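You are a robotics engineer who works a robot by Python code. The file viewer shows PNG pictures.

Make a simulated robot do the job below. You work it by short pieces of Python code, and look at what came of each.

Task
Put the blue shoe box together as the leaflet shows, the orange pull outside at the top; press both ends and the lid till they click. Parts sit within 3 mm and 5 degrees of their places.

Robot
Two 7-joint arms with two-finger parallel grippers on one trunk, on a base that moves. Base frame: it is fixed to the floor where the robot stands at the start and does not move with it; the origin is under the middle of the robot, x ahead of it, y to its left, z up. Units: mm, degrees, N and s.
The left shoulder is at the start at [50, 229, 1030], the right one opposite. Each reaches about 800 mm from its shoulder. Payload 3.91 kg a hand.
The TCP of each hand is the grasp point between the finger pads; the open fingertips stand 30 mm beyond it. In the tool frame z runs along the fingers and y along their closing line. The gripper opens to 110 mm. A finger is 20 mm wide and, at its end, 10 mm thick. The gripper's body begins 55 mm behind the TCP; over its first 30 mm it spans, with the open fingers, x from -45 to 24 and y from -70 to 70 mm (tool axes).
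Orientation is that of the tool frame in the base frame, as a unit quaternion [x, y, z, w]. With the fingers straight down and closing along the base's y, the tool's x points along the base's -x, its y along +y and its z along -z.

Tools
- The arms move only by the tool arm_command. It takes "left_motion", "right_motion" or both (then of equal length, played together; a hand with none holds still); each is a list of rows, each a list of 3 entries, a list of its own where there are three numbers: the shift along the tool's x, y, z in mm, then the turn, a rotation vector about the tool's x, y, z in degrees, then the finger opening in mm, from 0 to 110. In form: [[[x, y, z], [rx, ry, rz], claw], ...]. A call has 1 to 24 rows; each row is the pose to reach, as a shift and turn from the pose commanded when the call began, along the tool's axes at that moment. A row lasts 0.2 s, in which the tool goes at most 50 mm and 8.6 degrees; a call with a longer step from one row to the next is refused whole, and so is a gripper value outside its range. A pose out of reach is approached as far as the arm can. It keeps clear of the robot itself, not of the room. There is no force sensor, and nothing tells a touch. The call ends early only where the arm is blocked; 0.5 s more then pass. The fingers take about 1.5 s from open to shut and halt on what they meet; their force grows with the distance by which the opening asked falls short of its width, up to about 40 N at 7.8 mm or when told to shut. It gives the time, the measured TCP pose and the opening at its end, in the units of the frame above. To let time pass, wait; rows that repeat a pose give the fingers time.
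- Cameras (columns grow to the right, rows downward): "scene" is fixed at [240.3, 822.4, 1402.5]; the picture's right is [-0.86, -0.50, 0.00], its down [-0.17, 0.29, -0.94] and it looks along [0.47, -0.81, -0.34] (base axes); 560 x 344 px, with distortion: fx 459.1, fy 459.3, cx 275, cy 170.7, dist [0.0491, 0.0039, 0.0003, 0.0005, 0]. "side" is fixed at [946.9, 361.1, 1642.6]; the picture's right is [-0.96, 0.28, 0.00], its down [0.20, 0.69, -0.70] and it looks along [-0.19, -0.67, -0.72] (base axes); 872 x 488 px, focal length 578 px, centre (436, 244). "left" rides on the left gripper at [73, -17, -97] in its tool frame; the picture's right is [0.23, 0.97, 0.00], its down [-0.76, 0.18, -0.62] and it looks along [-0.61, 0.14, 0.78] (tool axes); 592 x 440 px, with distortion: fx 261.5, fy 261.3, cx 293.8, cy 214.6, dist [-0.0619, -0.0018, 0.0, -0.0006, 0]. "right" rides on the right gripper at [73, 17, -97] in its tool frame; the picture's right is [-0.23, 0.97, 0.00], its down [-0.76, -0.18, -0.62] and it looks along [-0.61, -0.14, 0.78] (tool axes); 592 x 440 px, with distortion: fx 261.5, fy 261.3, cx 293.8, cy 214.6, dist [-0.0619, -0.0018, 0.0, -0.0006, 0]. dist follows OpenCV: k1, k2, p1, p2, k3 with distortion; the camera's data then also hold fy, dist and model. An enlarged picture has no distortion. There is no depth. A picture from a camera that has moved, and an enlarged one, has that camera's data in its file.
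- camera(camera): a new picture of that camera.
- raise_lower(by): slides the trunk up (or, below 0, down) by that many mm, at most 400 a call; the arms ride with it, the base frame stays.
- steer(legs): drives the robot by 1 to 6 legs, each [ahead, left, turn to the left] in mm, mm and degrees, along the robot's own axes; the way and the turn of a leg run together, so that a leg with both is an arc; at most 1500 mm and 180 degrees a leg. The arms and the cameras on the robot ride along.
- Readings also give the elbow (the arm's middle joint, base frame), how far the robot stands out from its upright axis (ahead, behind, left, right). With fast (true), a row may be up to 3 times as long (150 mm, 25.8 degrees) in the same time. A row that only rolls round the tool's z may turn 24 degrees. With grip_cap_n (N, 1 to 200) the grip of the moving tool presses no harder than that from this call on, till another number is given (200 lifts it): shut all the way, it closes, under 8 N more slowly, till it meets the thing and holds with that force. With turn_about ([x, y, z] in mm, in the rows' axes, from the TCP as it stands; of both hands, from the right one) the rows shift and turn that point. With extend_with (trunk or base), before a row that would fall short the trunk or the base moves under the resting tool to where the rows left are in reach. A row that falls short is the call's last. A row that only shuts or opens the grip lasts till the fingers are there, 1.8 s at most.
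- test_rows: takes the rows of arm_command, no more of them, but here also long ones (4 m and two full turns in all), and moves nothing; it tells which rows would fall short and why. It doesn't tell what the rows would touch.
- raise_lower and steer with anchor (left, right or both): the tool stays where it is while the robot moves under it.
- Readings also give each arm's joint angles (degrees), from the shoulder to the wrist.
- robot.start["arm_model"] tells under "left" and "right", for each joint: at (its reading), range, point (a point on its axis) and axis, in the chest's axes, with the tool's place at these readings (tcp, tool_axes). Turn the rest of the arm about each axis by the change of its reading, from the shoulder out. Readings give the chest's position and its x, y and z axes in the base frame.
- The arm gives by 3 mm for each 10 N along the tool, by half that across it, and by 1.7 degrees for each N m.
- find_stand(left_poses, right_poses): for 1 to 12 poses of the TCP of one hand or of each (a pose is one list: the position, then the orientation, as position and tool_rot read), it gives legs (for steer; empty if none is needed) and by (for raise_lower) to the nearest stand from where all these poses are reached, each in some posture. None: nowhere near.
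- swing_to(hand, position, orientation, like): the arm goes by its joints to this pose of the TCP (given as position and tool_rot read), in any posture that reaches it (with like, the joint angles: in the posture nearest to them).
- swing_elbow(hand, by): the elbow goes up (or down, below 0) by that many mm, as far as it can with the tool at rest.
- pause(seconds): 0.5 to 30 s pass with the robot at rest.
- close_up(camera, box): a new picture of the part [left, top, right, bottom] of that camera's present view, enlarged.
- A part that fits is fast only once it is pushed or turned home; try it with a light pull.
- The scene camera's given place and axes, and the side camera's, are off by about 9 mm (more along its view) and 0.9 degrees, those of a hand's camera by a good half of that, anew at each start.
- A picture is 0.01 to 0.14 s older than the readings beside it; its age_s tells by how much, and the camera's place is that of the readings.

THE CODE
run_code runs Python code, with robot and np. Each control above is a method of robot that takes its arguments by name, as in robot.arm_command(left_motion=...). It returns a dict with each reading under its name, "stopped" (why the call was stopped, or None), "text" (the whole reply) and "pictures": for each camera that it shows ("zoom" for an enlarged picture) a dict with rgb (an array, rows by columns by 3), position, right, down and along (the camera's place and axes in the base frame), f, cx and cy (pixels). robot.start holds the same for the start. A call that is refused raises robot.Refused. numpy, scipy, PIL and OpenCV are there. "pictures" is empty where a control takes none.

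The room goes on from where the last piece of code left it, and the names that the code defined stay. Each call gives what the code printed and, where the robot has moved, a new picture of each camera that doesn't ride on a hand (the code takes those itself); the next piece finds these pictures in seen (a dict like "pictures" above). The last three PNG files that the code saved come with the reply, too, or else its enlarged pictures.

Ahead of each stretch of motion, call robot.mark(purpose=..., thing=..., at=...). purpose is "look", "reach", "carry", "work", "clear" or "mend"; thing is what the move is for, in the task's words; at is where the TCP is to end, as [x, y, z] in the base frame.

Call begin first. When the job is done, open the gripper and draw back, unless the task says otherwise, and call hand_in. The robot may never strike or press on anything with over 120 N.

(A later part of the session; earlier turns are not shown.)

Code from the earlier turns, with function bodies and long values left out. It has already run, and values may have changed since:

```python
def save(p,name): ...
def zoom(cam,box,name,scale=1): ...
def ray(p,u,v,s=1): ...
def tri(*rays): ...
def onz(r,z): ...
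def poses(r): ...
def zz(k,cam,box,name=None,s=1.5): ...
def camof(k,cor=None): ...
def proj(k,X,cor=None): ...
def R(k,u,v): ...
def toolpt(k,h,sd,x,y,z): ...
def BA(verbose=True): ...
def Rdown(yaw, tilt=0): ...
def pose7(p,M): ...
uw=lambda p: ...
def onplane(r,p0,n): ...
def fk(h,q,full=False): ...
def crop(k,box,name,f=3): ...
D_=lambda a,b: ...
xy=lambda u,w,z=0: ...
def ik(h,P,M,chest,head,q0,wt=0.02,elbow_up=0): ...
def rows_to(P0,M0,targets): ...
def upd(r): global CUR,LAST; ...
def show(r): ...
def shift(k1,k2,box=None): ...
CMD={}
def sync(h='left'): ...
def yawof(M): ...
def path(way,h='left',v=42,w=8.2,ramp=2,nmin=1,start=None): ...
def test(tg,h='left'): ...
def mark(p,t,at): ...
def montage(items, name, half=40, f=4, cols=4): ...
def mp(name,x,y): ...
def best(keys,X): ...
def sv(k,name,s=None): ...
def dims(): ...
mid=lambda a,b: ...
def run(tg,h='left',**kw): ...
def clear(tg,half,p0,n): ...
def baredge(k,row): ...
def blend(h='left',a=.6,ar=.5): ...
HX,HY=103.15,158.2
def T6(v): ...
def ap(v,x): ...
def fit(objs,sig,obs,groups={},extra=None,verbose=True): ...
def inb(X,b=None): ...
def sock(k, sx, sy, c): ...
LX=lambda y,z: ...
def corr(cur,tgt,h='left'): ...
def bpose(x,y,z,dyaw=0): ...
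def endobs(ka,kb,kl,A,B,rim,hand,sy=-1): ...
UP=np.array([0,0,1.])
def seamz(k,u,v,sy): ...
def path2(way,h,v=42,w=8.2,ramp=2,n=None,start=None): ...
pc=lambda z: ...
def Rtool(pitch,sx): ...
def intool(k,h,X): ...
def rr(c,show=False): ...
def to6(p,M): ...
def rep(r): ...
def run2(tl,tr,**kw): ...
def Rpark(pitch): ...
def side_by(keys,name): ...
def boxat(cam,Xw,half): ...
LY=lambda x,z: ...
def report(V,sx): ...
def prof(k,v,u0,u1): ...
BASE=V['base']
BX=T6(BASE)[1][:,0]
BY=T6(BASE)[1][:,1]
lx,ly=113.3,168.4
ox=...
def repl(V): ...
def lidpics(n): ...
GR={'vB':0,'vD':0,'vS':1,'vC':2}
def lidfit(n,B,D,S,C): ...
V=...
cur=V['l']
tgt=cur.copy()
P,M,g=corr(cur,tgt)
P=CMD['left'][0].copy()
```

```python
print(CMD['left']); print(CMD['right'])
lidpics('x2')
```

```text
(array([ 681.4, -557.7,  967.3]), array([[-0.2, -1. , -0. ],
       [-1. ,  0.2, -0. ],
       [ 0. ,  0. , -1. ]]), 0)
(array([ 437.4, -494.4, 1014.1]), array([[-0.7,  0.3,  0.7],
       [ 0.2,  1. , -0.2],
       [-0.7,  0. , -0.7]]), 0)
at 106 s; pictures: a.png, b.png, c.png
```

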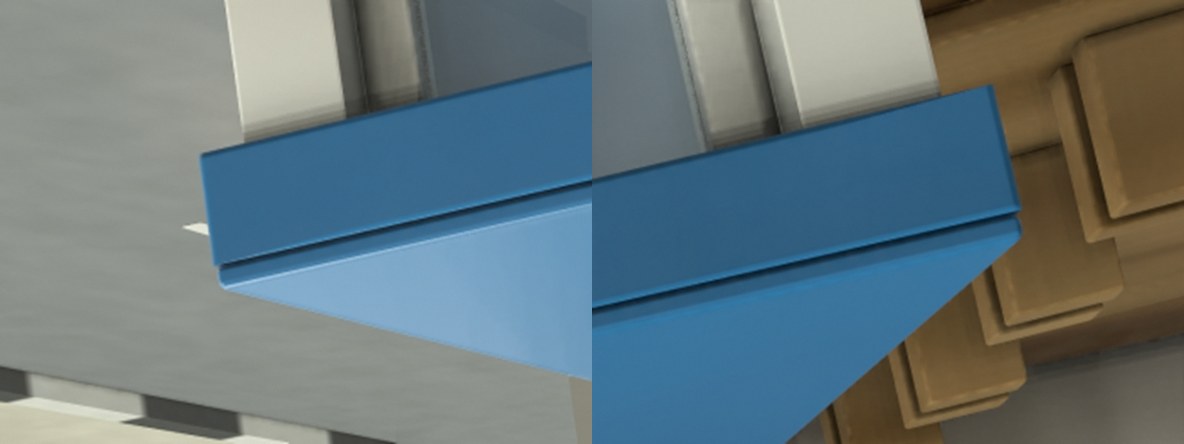

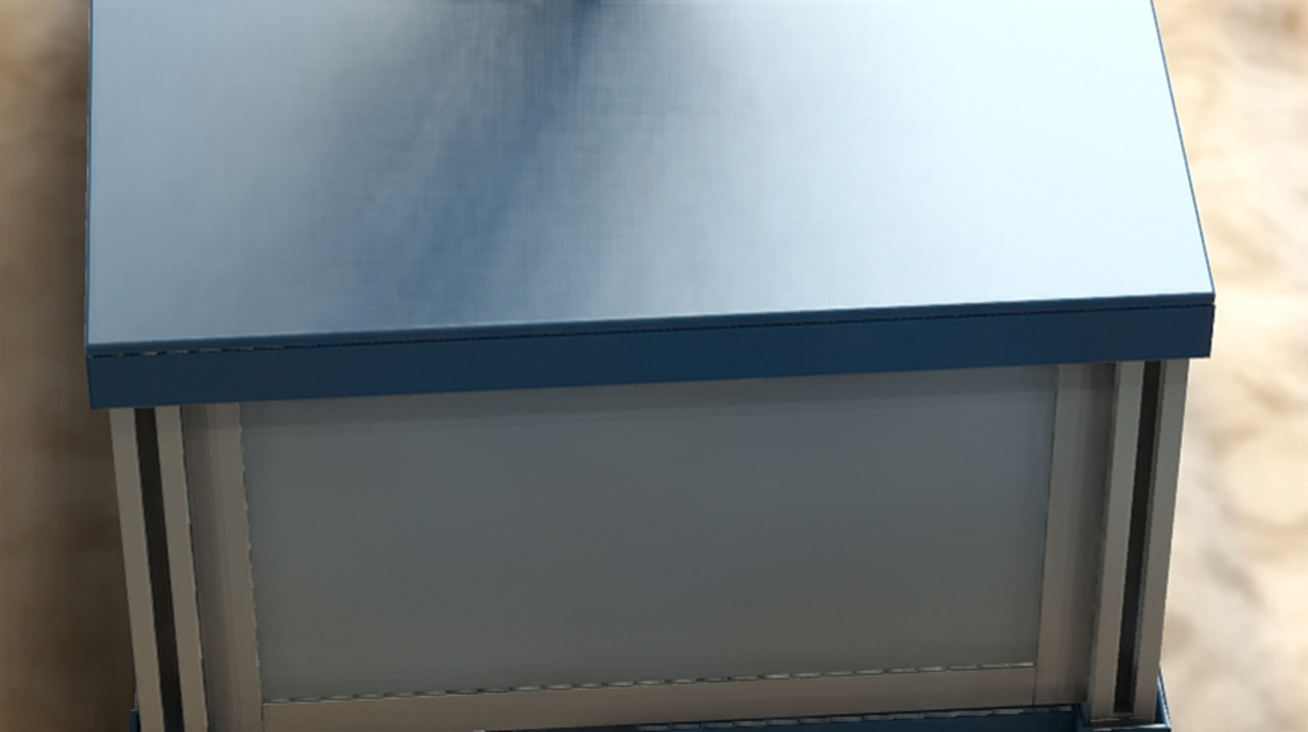

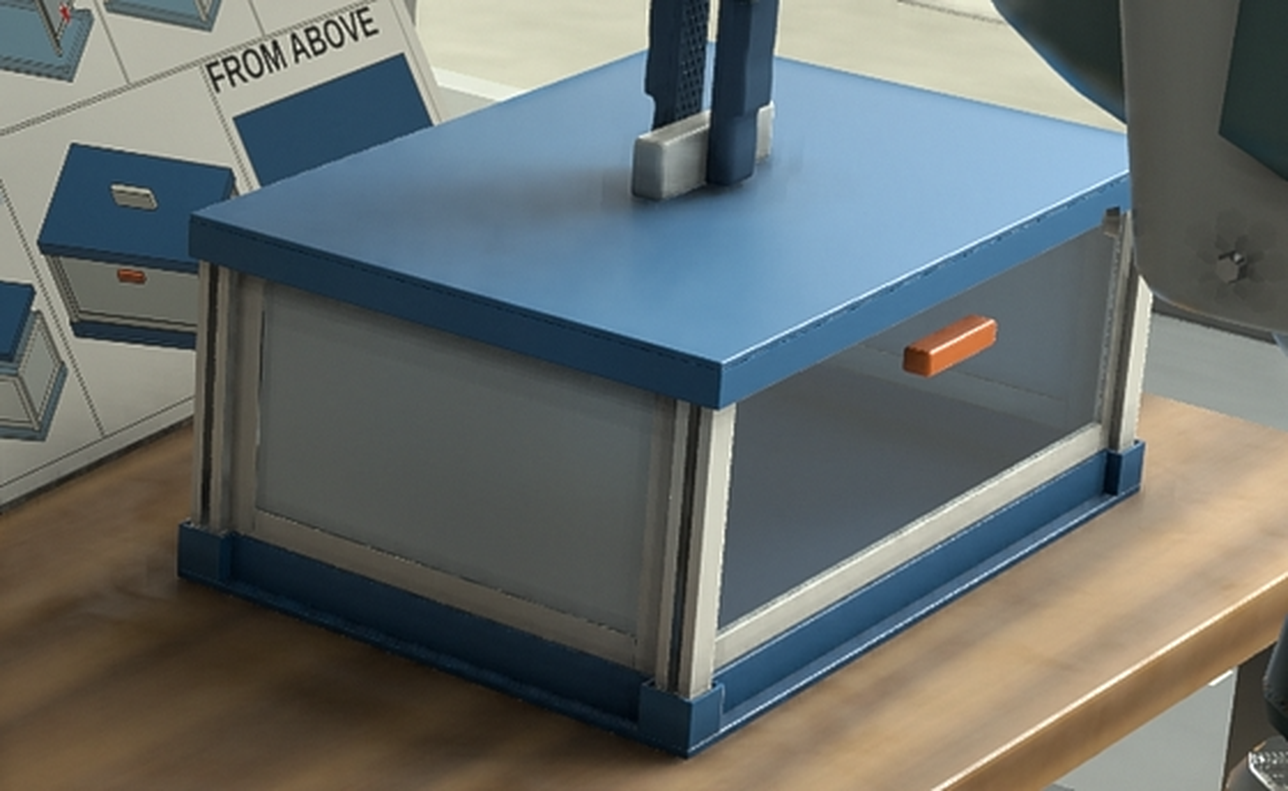

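```python
P,M,g=CMD['left']; Pseat=P+10*UP
mark('work','lid',Pseat+6*UP)
run([(Pseat,M,0),(Pseat+6*UP,M,0)])
lidpics('y')
print('base D',shift('x2C','yC',(265,280,330,340)))
print('lid corner',shift('x2C','yC',(280,135,345,190)))
print('base far-left',shift('x2C','yC',(65,210,125,270)))
print('lid far-left',shift('x2C','yC',(70,80,125,125)))
print('base right',shift('x2C','yC',(470,180,510,225)))
```

```text
t 106.3 pos [ 681.2 -558.3  982.3] err [-0.2 -0.6 -1. ] roterr [-0.05, 0.13, 0.16] gap 13.3 q [70.8, 63.9, -77.2, 91.9, -98.3, 85.2, 16.4] chest z 1244.0
base D ((0.017550601856299863, -0.1560808919590322), 0.9305458656063786)
lid corner ((0.42309594156380115, -5.369095279129482), 0.8918505465542829)
base far-left ((0.18221520380260614, 0.3491610887637151), 0.9562740357716878)
lid far-left ((0.14821892197189612, -3.029520955673675), 0.6860291604642514)
base right ((-0.14760726744329133, 0.4807393443228527), 0.922899857627021)
at 106 s; pictures: scene, side, a.png, b.png, c.png
```

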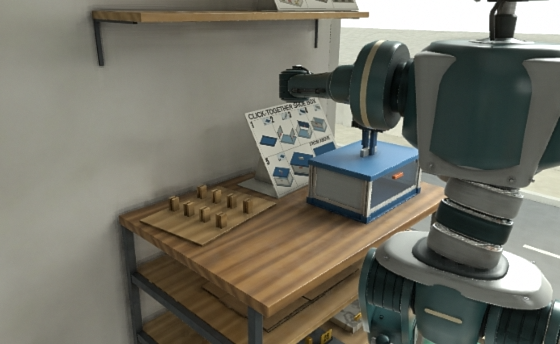

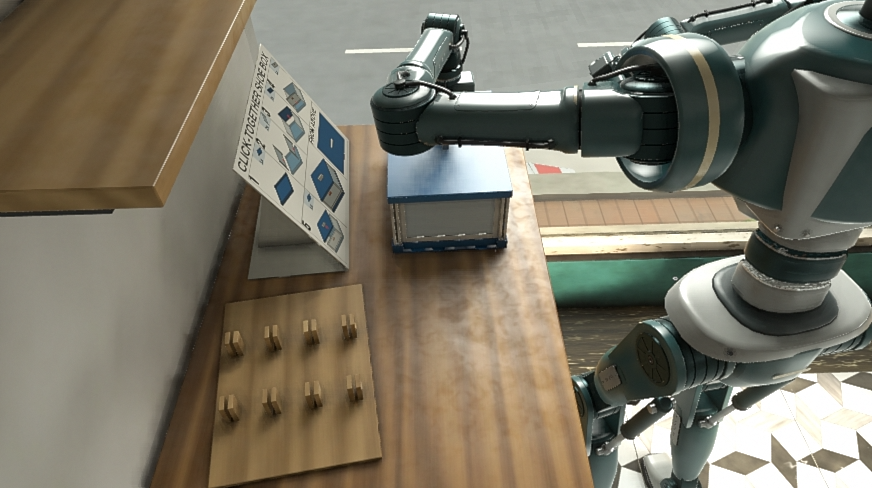

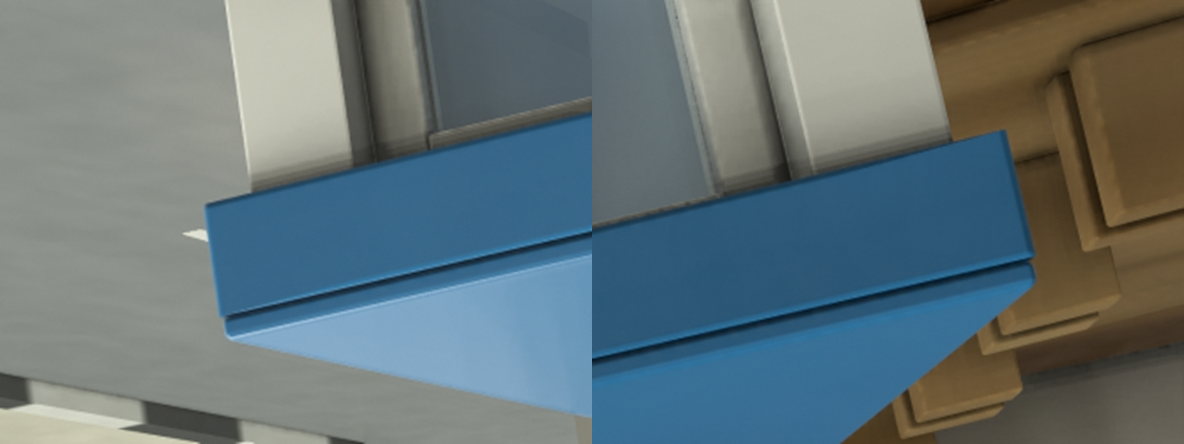

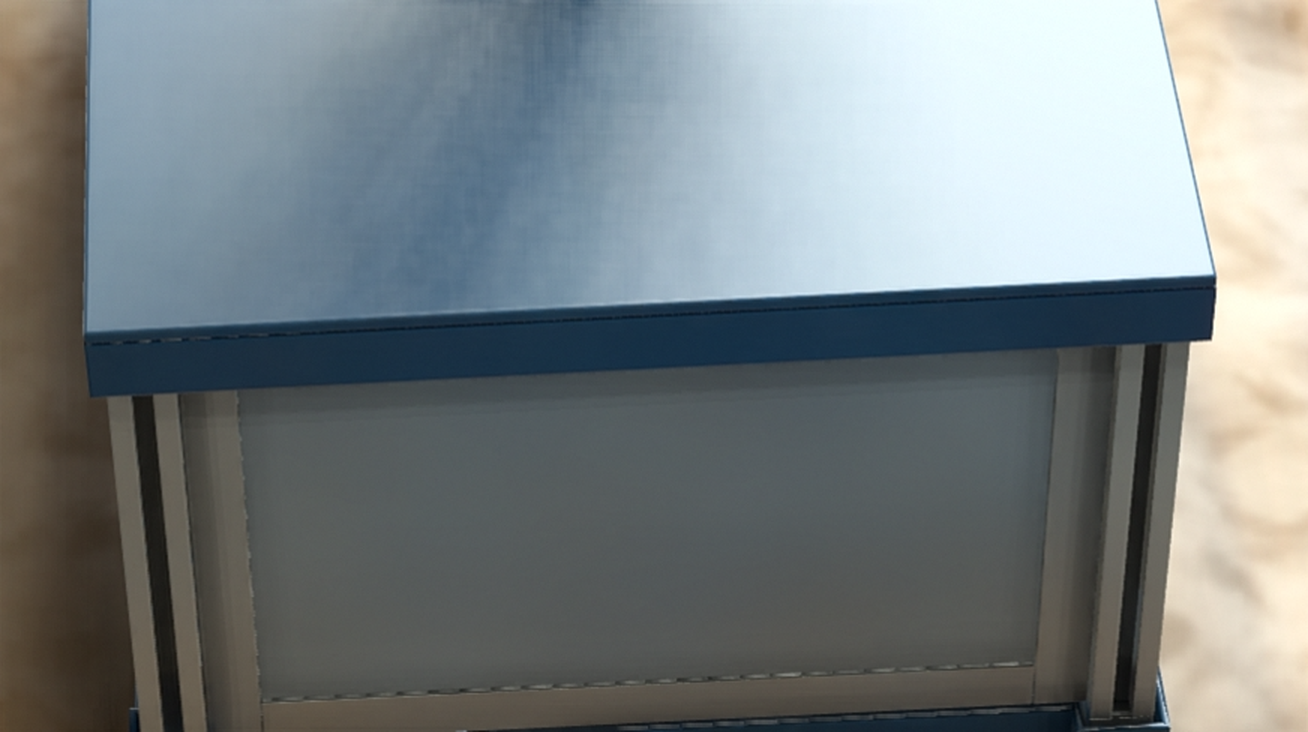

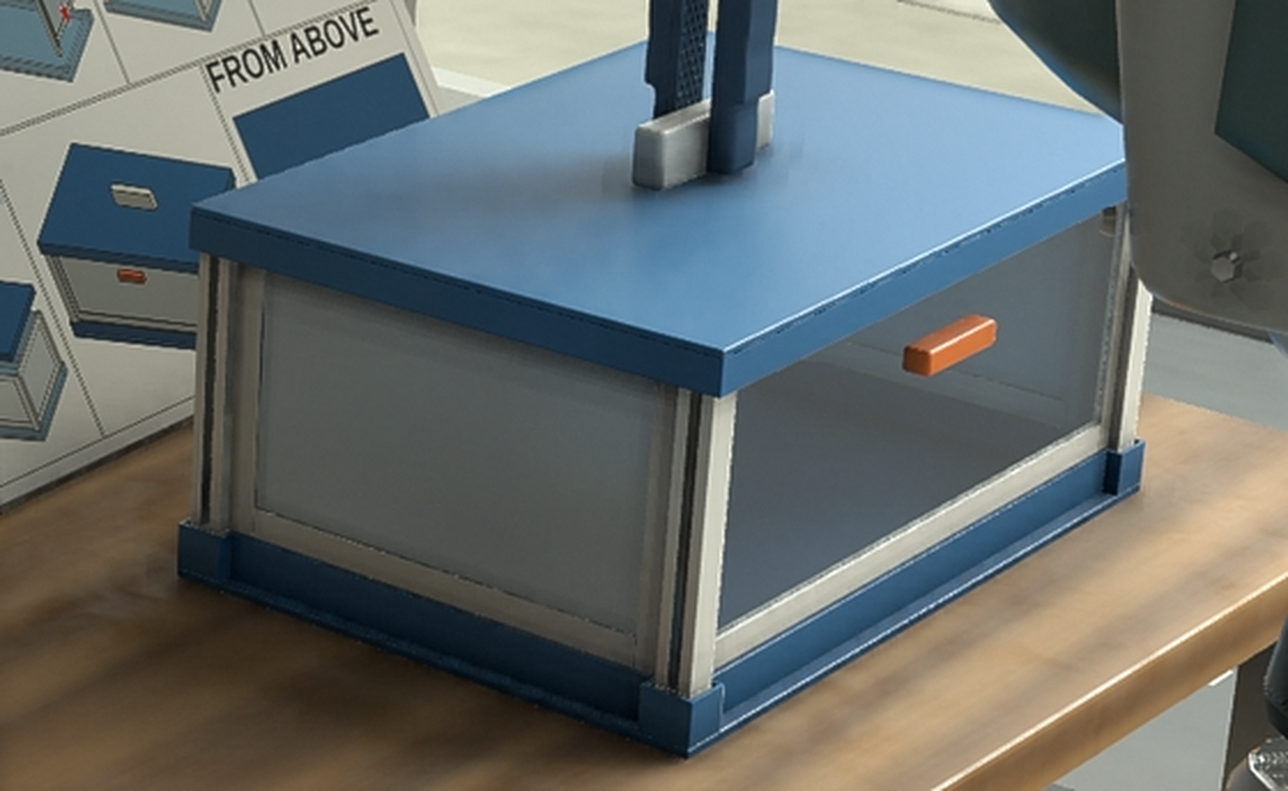

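```python
print(lx,ly)
print(ox)
Vx=lidfit('x2',[(202,154),(215,265)],[(401,85),(428,211)],[(92,408),(1211,356),(87,346),(1214,294)],[(190,257),(190,214),(719,409),(721,362),(500,103),(800,62),(1100,123)])
Vy=lidfit('y',[(206,205),(219,316)],[(414,130),(441,258)],[(90,396),(1212,340),(85,334),(1216,276)],[(190,248),(190,206),(721,397),(723,350),(500,94),(800,52),(1100,118)])
```

```text
113.3 168.4
[('base', 'vB', 231, 178, (-110.15, -165.2, 117)), ('base', 'vB', 334, 153, (-110.15, -151.2, 117)), ('base', 'vD', 209, 178, (-110.15, 151.2, 117)), ('base', 'vD', 349, 146, (-110.15, 165.2, 117)), ('base', 'vS', 105, 359, (110.15, 165.2, 117)), ('base', 'vS', 1194, 307, (-110.15, 165.2, 117)), ('base', 'vS', 238, 373, (84, 160.2, 108)), ('base', 'vS', 1060, 334, (-84, 160.2, 108)), ('base', 'vC', 191, 389, (84, 160.2, 108)), ('base', 'vC', 657, 521, (-84, 160.2, 108)), ('base', 'vC', 89, 699, (113.45, 168.5, 0)), ('base', 'vC', 1241, 599, (-113.45, -168.5, 0))]
base [681.91, -558.83, 820.8, 0.0, 0.0, -13.14] +- [0.43, 0.45, 0.01, 0.0, 0.0, 0.06]
l [681.6, -558.53, 927.81, 0.12, -0.05, -13.17] +- [0.5, 0.49, 0.19, 0.05, 0.08, 0.09]
groups [0.13, -0.08, 0.03, -0.07, 0.17, -0.62, -0.01, -0.01, 0.12, 0.1, 0.35, 0.15, 0.06, 0.01, 0.34, -0.21, 0.19, -0.91] big [('base', 'vB', 231, 178, [0.7, -0.4]), ('base', 'vB', 334, 153, [0.68, -0.27]), ('base', 'vS', 238, 373, [-0.36, -0.46]), ('base', 'vC', 657, 521, [0.42, 0.39]), ('base', 'vC', 89, 699, [0.3, -1.46]), ('base', 'vC', 1241, 599, [0.25, -2.72]), ('l', 'x2B', 202, 154, [-0.81, 0.9]), ('l', 'x2B', 215, 265, [-0.76, 0.04]), ('l', 'x2D', 401, 85, [-0.0, 1.02]), ('l', 'x2S', 1214, 294, [0.44, 0.3]), ('l', 'x2C', 190, 257, [-0.73, -0.41]), ('l', 'x2C', 721, 362, [0.23, 0.69]), ('l', 'x2C', 1100, 123, [-2.03])]
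(1, -1) [ -0.4   0.2 -13.2]
(-1, -1) [ -0.4   0.3 -13.4]
(1, 1) [ -0.3   0.2 -12.5]
(-1, 1) [ -0.3   0.3 -12.7]
base [681.79, -558.87, 820.8, 0.0, 0.0, -13.13] +- [0.43, 0.45, 0.01, 0.0, 0.0, 0.06]
l [681.86, -558.23, 932.78, -0.08, 0.29, -13.03] +- [0.48, 0.49, 0.19, 0.05, 0.07, 0.09]
groups [0.13, -0.07, 0.05, 0.15, 0.03, -0.83, -0.0, 0.0, 0.06, 0.07, 0.36, 0.15, 0.07, 0.02, 0.08, -0.09, 0.41, -1.42] big [('base', 'vB', 231, 178, [0.47, -0.2]), ('base', 'vS', 238, 373, [-0.44, -0.49]), ('base', 'vC', 657, 521, [0.57, 1.11]), ('base', 'vC', 89, 699, [0.14, -1.42]), ('base', 'vC', 1241, 599, [0.17, -0.88]), ('l', 'yB', 206, 205, [-0.54, 0.58]), ('l', 'yD', 414, 130, [-0.13, 1.05]), ('l', 'yS', 1216, 276, [0.37, 0.37]), ('l', 'yC', 190, 248, [-0.65, -0.37]), ('l', 'yC', 721, 397, [-0.48, 0.17]), ('l', 'yC', 723, 350, [0.03, 0.82])]
(1, -1) [ 0.2  0.8 -8.3]
(-1, -1) [ 0.2  0.4 -7.2]
(1, 1) [-0.4  0.8 -8.8]
(-1, 1) [-0.4  0.4 -7.7]
at 106 s; pictures: none, as the robot has not moved
```

```python
zz('lf1','scene',[243,98,345,200],'a.png',3)
zz('lf2','side',[228,40,358,275],'b.png',2.5)
zz('lf3','scene',[385,150,425,185],'c.png',2)
```

```text
at 106 s; pictures: a.png, c.png
```

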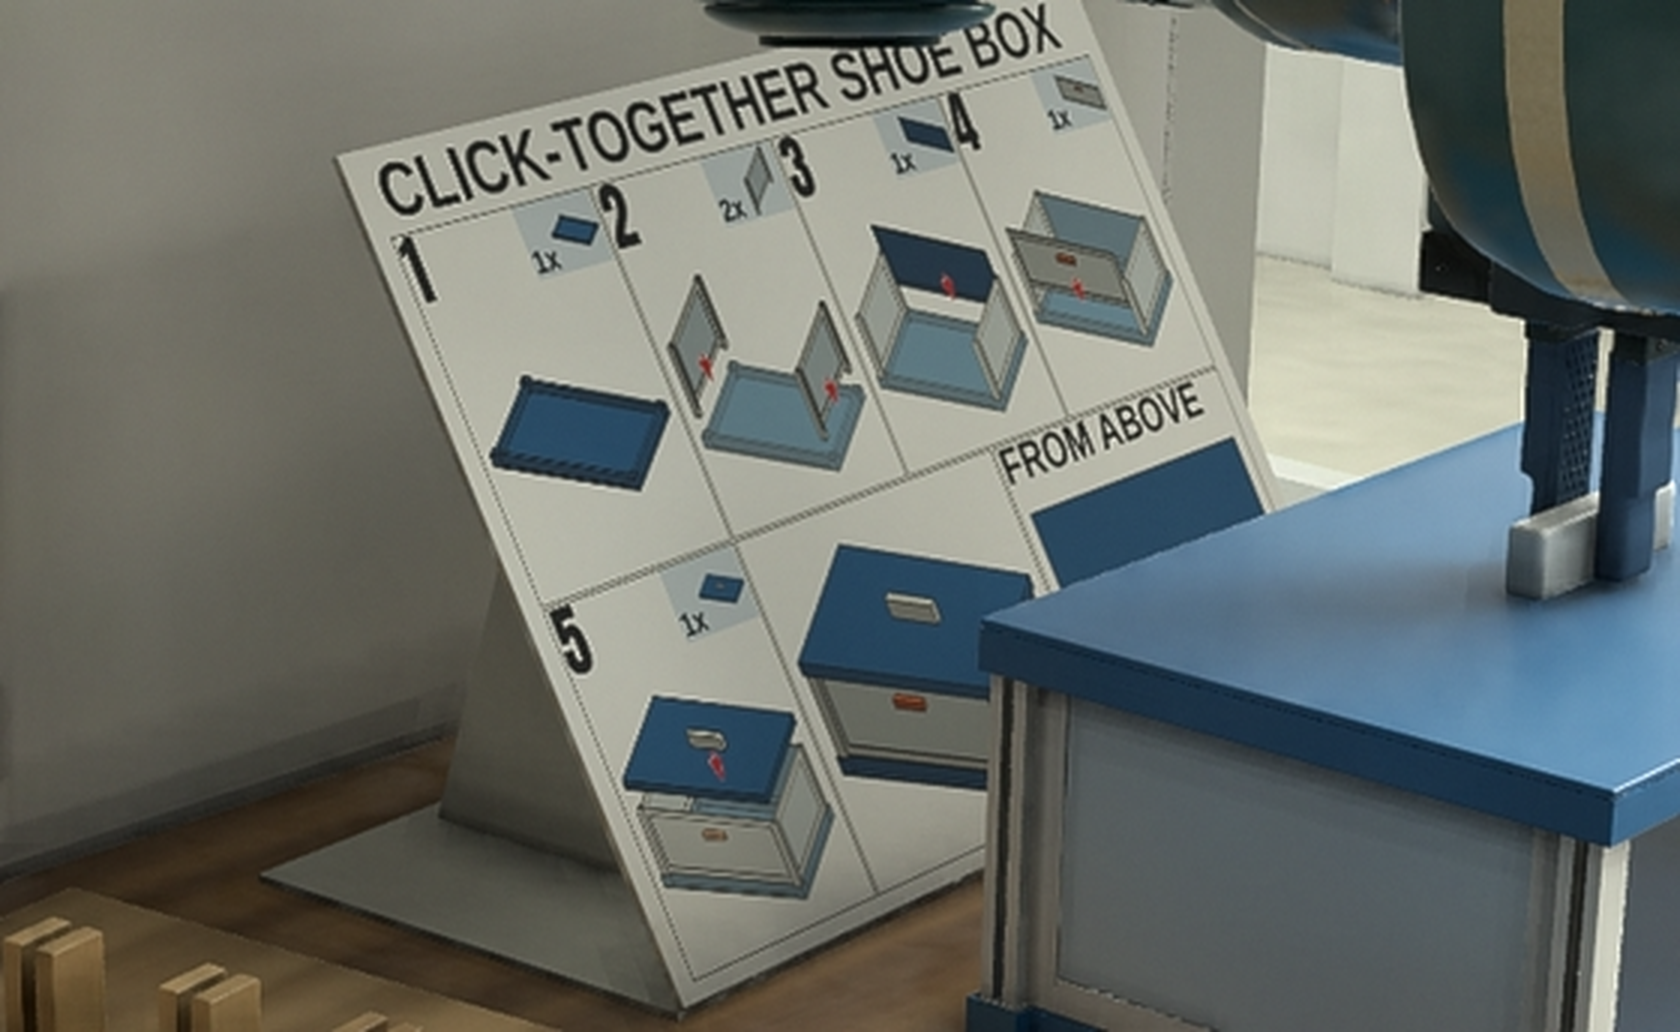

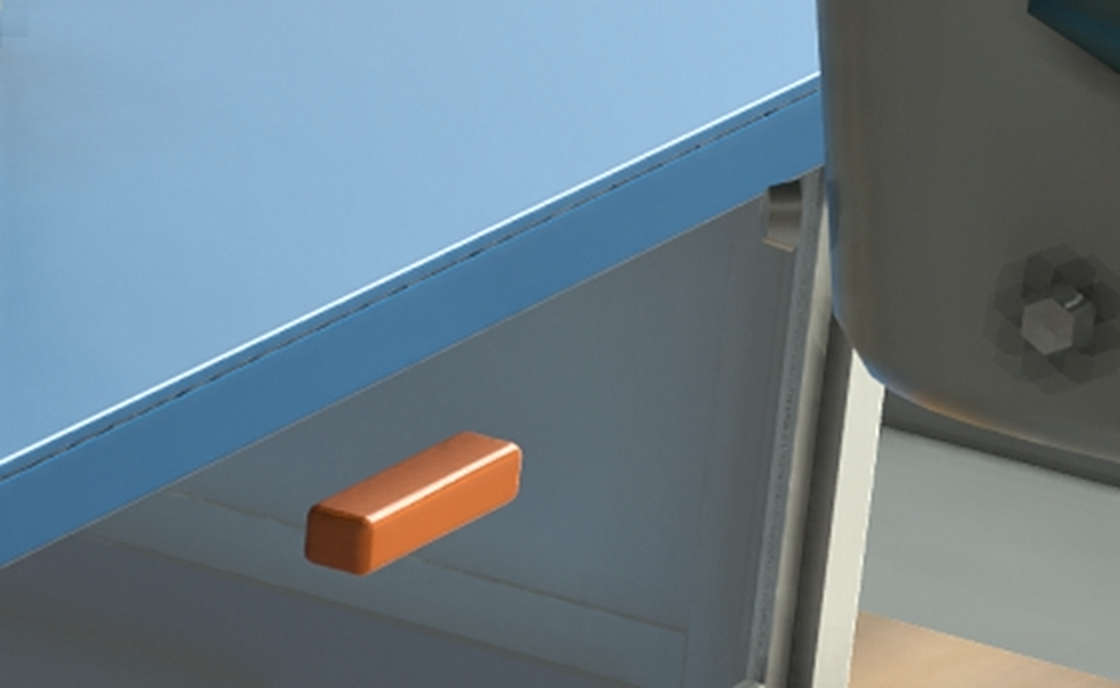

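```python
mark('mend','lid',Pseat+22*UP)
run([(Pseat+15*UP,M,0),(Pseat+22*UP,M,0)])
lidpics('z')
```

```text
t 107.0 pos [ 681.4 -558.7 1000.6] err [ 0.  -1.   1.3] roterr [-0.12, 0.22, 0.16] gap 13.3 q [72.4, 64.2, -76.2, 92.5, -97.5, 87.6, 16.5] chest z 1244.3
at 107 s; pictures: scene, side, a.png, b.png, c.png
```

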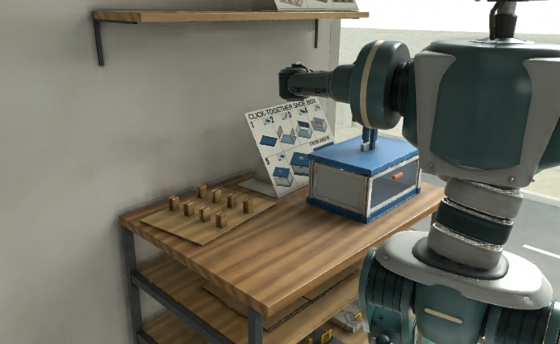

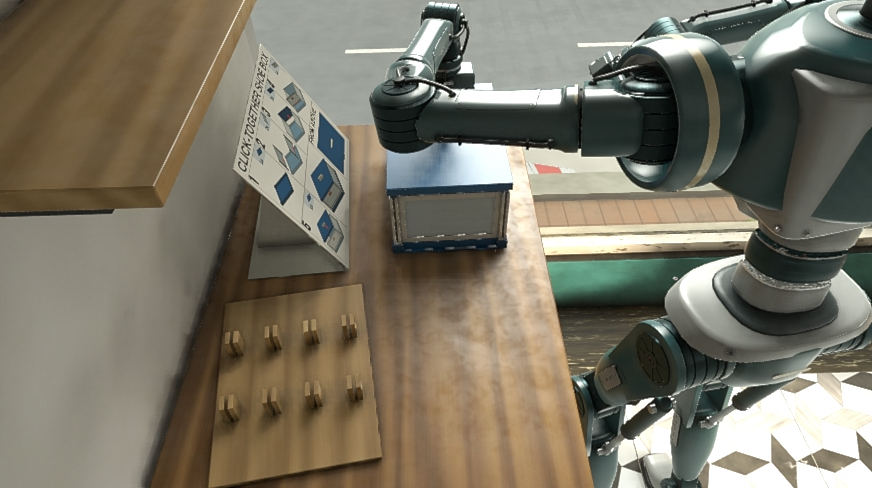

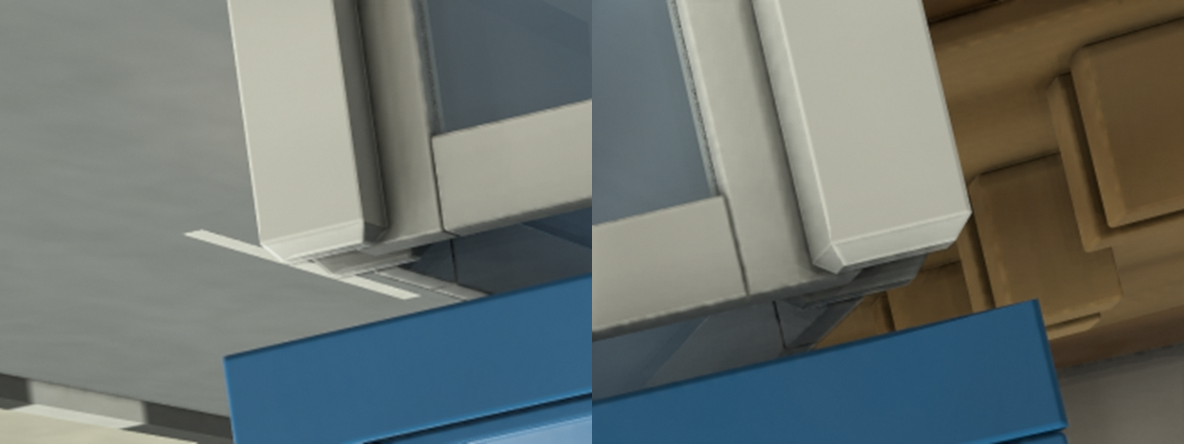

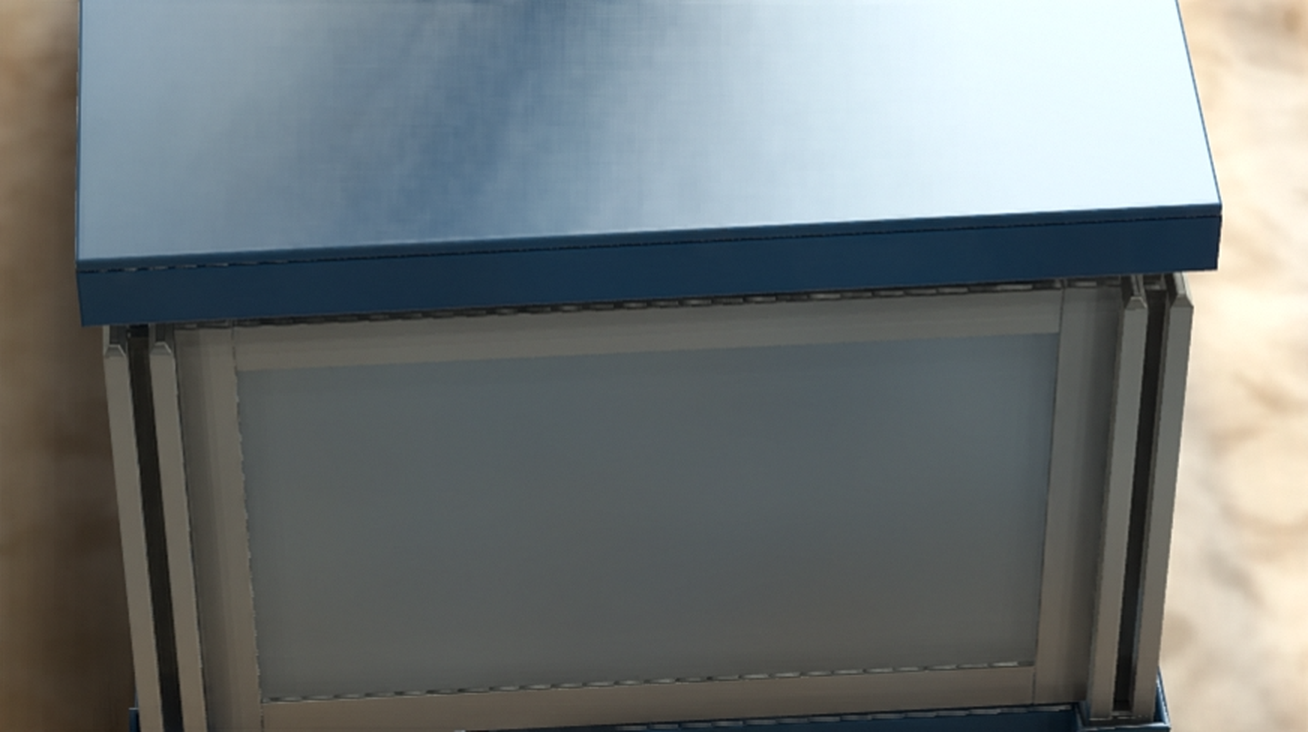

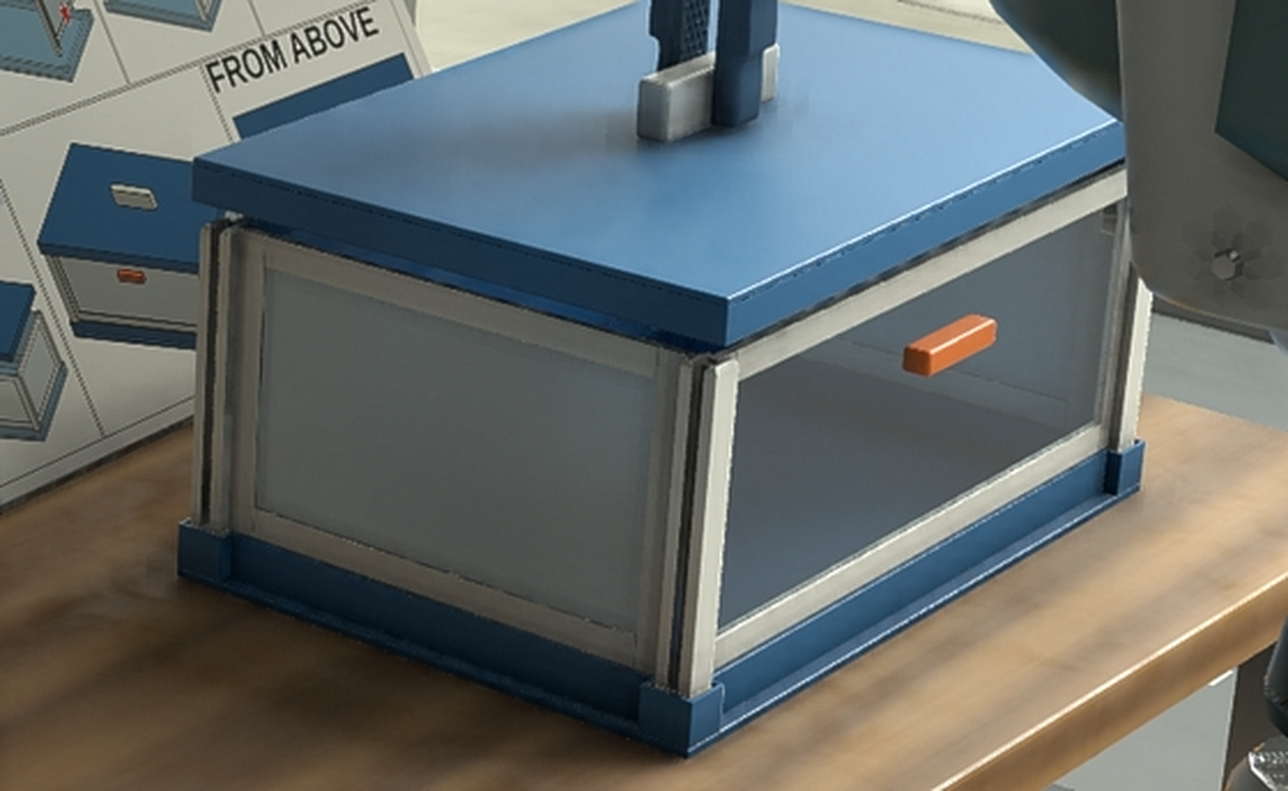

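```python
mark('mend','lid',Pseat)
run([(Pseat+13*UP,M,0),(Pseat+5*UP,M,0),(Pseat-2*UP,M,0)])
lidpics('z2')
print('lid corner',shift('x2C','z2C',(280,135,345,190)),'base',shift('x2C','z2C',(265,280,330,340)))
```

```text
t 107.9 pos [ 681.  -557.3  977. ] err [-0.4  0.4  1.7] roterr [0.09, -0.05, 0.16] gap 13.3 q [70.1, 63.5, -77.1, 91.5, -98.9, 85.0, 16.3] chest z 1245.0
lid corner ((0.02055443931055123, -0.13822168411934044), 0.9503653075959947) base ((0.08762566215079204, -0.09321288676810369), 0.9858382361906546)
at 108 s; pictures: scene, side, a.png, b.png, c.png
```

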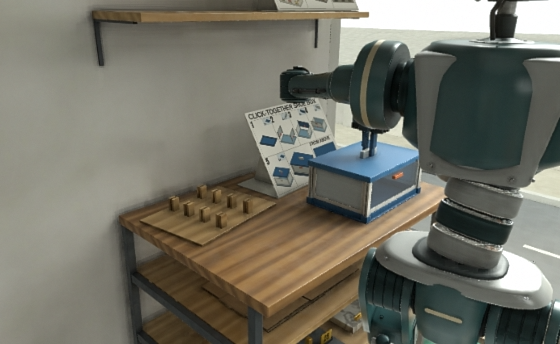

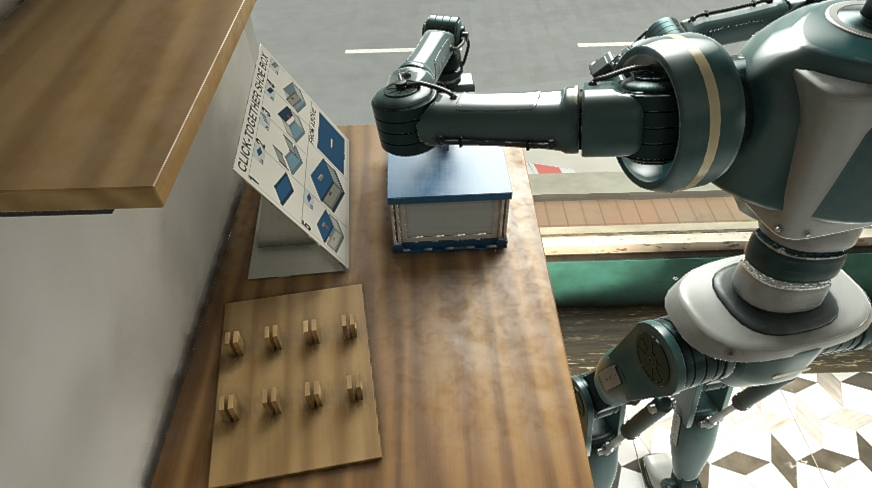

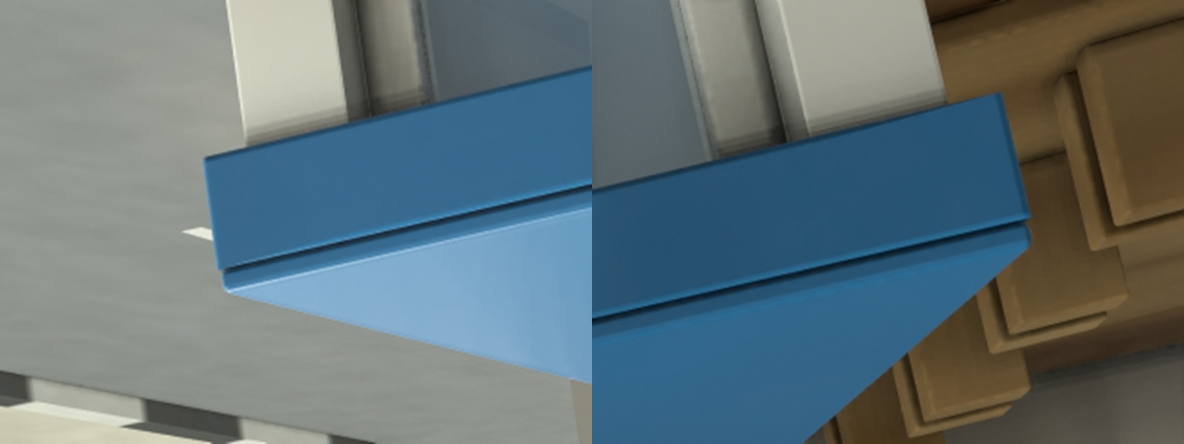

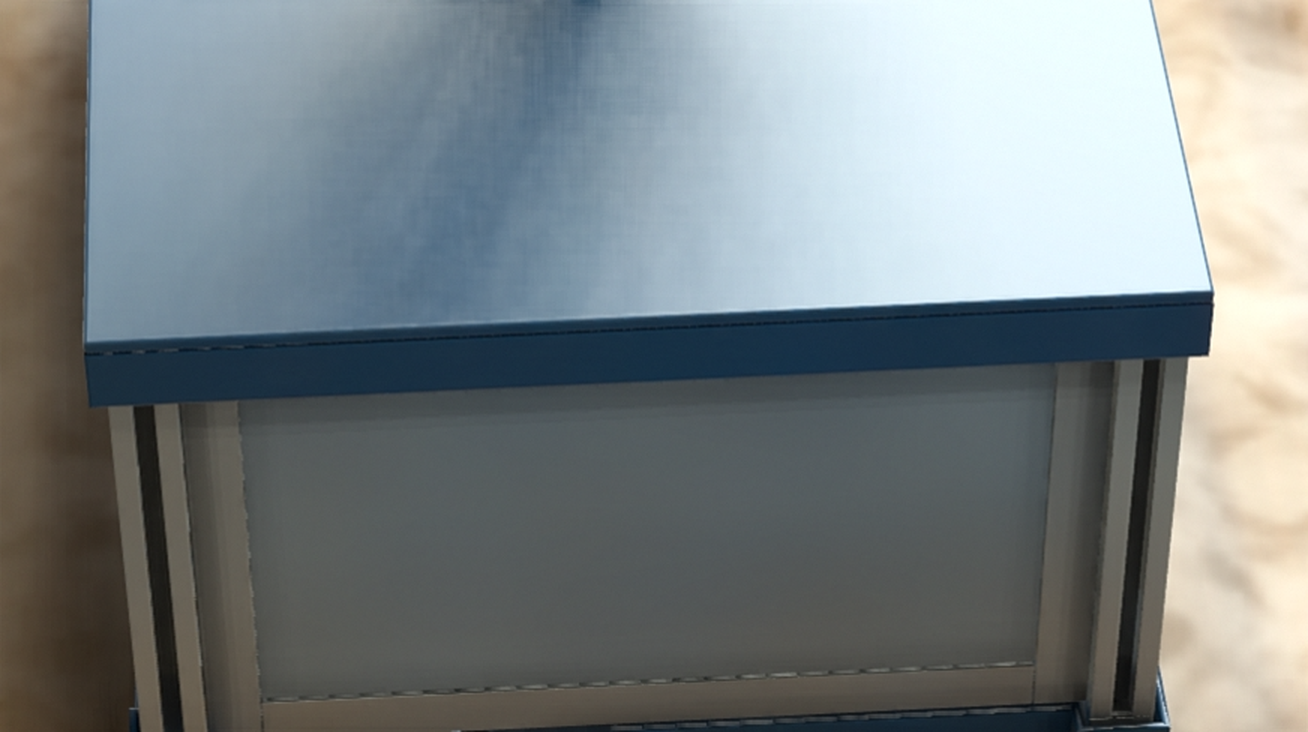

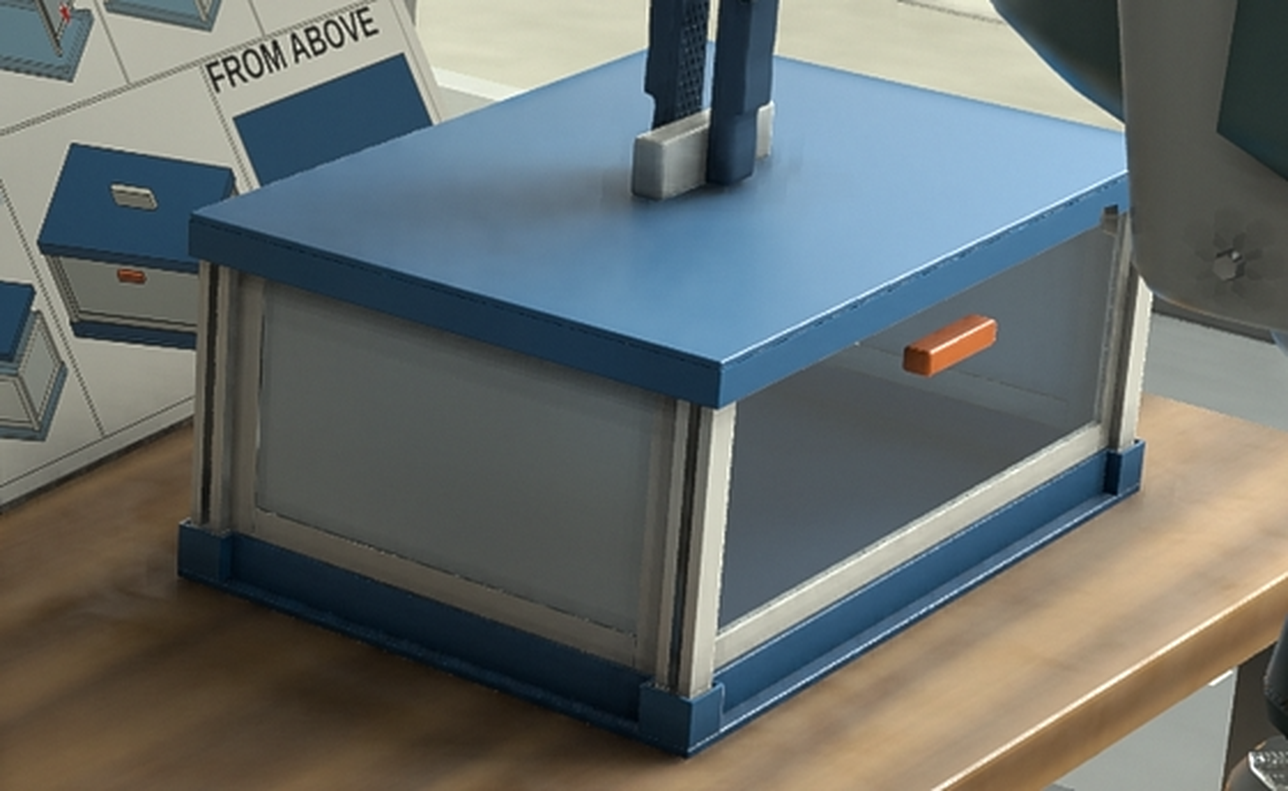

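```python
mark('work','lid',Pseat)
run([(Pseat-8*UP,M,0),(Pseat-13*UP,M,0),(Pseat-17*UP,M,0)])
lidpics('z3')
print('lid corner',shift('z2C','z3C',(280,135,345,190)),'base',shift('z2C','z3C',(265,280,330,340)))
```

```text
t 108.8 pos [ 682.3 -559.4  977. ] err [ 0.9 -1.7 16.7] roterr [0.09, -0.05, 0.16] gap 13.3 q [69.7, 63.1, -77.0, 90.7, -99.0, 84.8, 15.8] chest z 1244.6
lid corner ((0.05021496055135799, 1.7584697776960247), 0.9219004615589425) base ((-0.008886737587218363, 0.05952737628388505), 0.9692353573110368)
at 109 s; pictures: scene, side, a.png, b.png, c.png
```

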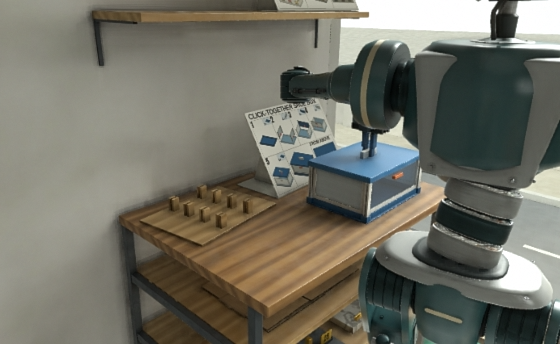

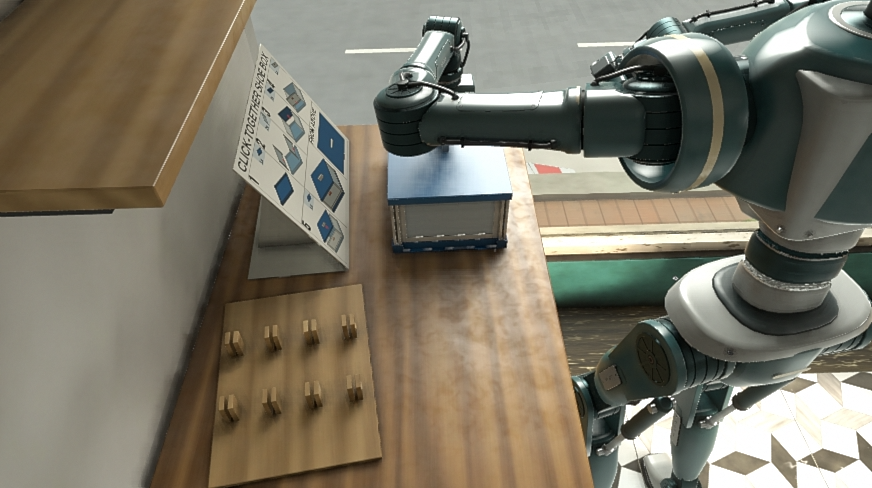

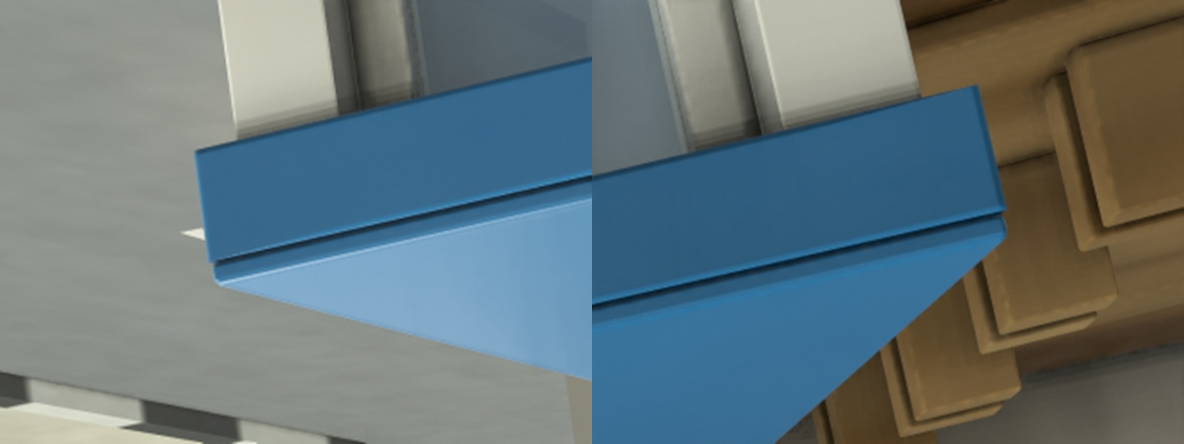

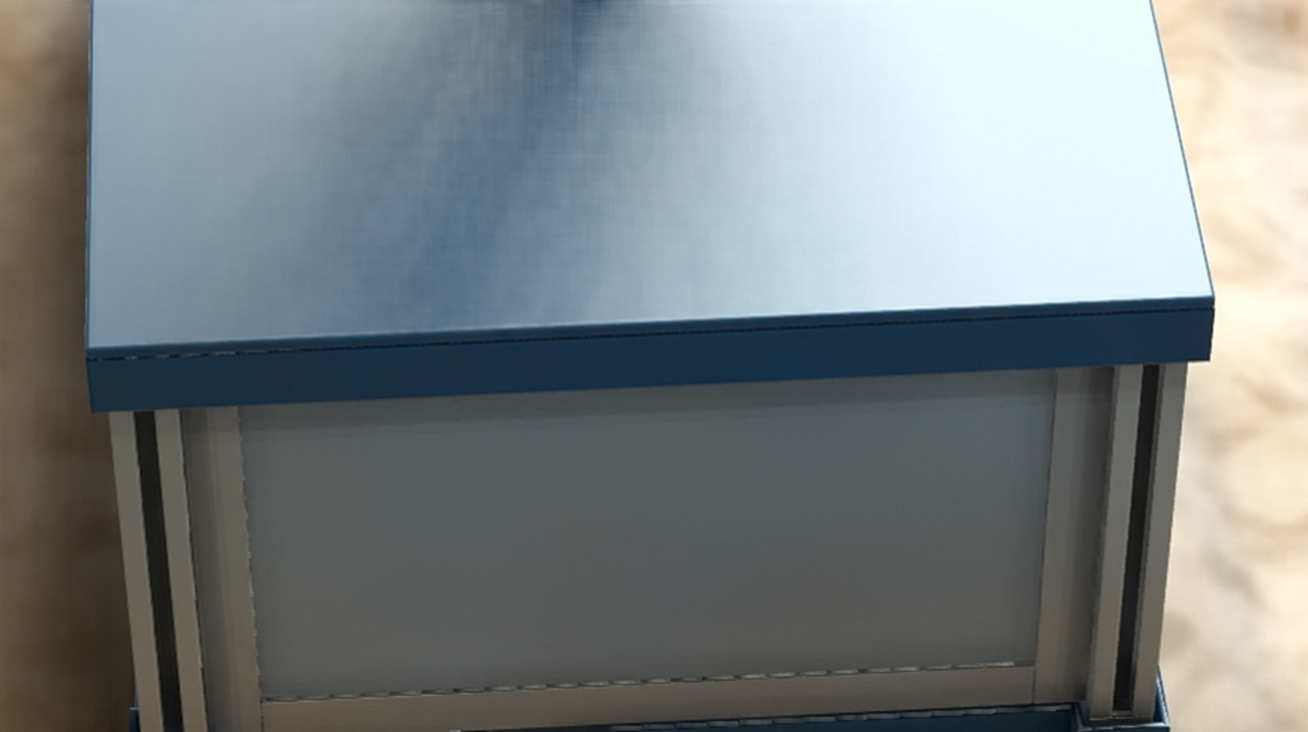

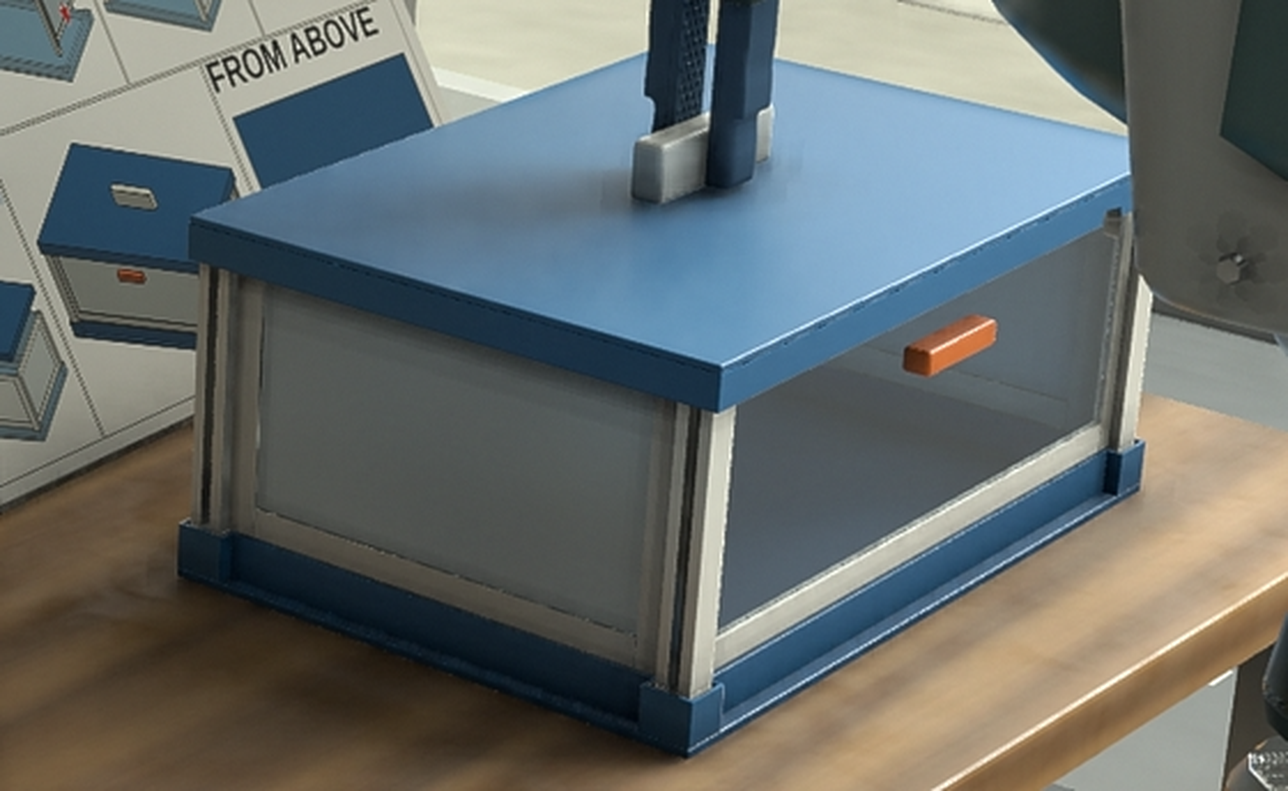

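```python
mark('work','lid',Pseat+5*UP)
run([(Pseat-7*UP,M,0),(Pseat,M,0),(Pseat+5*UP,M,0)])
lidpics('z4')
for nm,b in [('base D',(265,280,330,340)),('lid corner',(280,135,345,190)),('base far-left',(65,210,125,270)),('lid far-left',(70,80,125,125)),('base right',(470,180,510,225)),('pull',(385,125,440,172))]:
    print(nm,shift('z3C','z4C',b))
```

```text
t 109.9 pos [ 682.3 -559.3  979.2] err [ 0.9 -1.6 -3.1] roterr [0.41, -0.09, 0.16] gap 13.3 q [70.2, 63.5, -76.7, 91.5, -98.8, 85.7, 16.2] chest z 1243.9
base D ((-0.31915780432736796, -3.9543582753596453), 0.5180862952161718)
lid corner ((-0.20917834653798195, -4.706161493890157), 0.7877693672974905)
base far-left ((-0.5113617728204183, -4.129115033979623), 0.6035639429754681)
lid far-left ((0.13077502771517402, -3.391254406178284), 0.7793596451370804)
base right ((-0.056141798880823046, -1.2099785388601134), 0.8723530933592054)
pull ((0.0569787060968352, -3.6433494088489233), 0.8898951714237531)
at 110 s; pictures: scene, side, a.png, b.png, c.png
```

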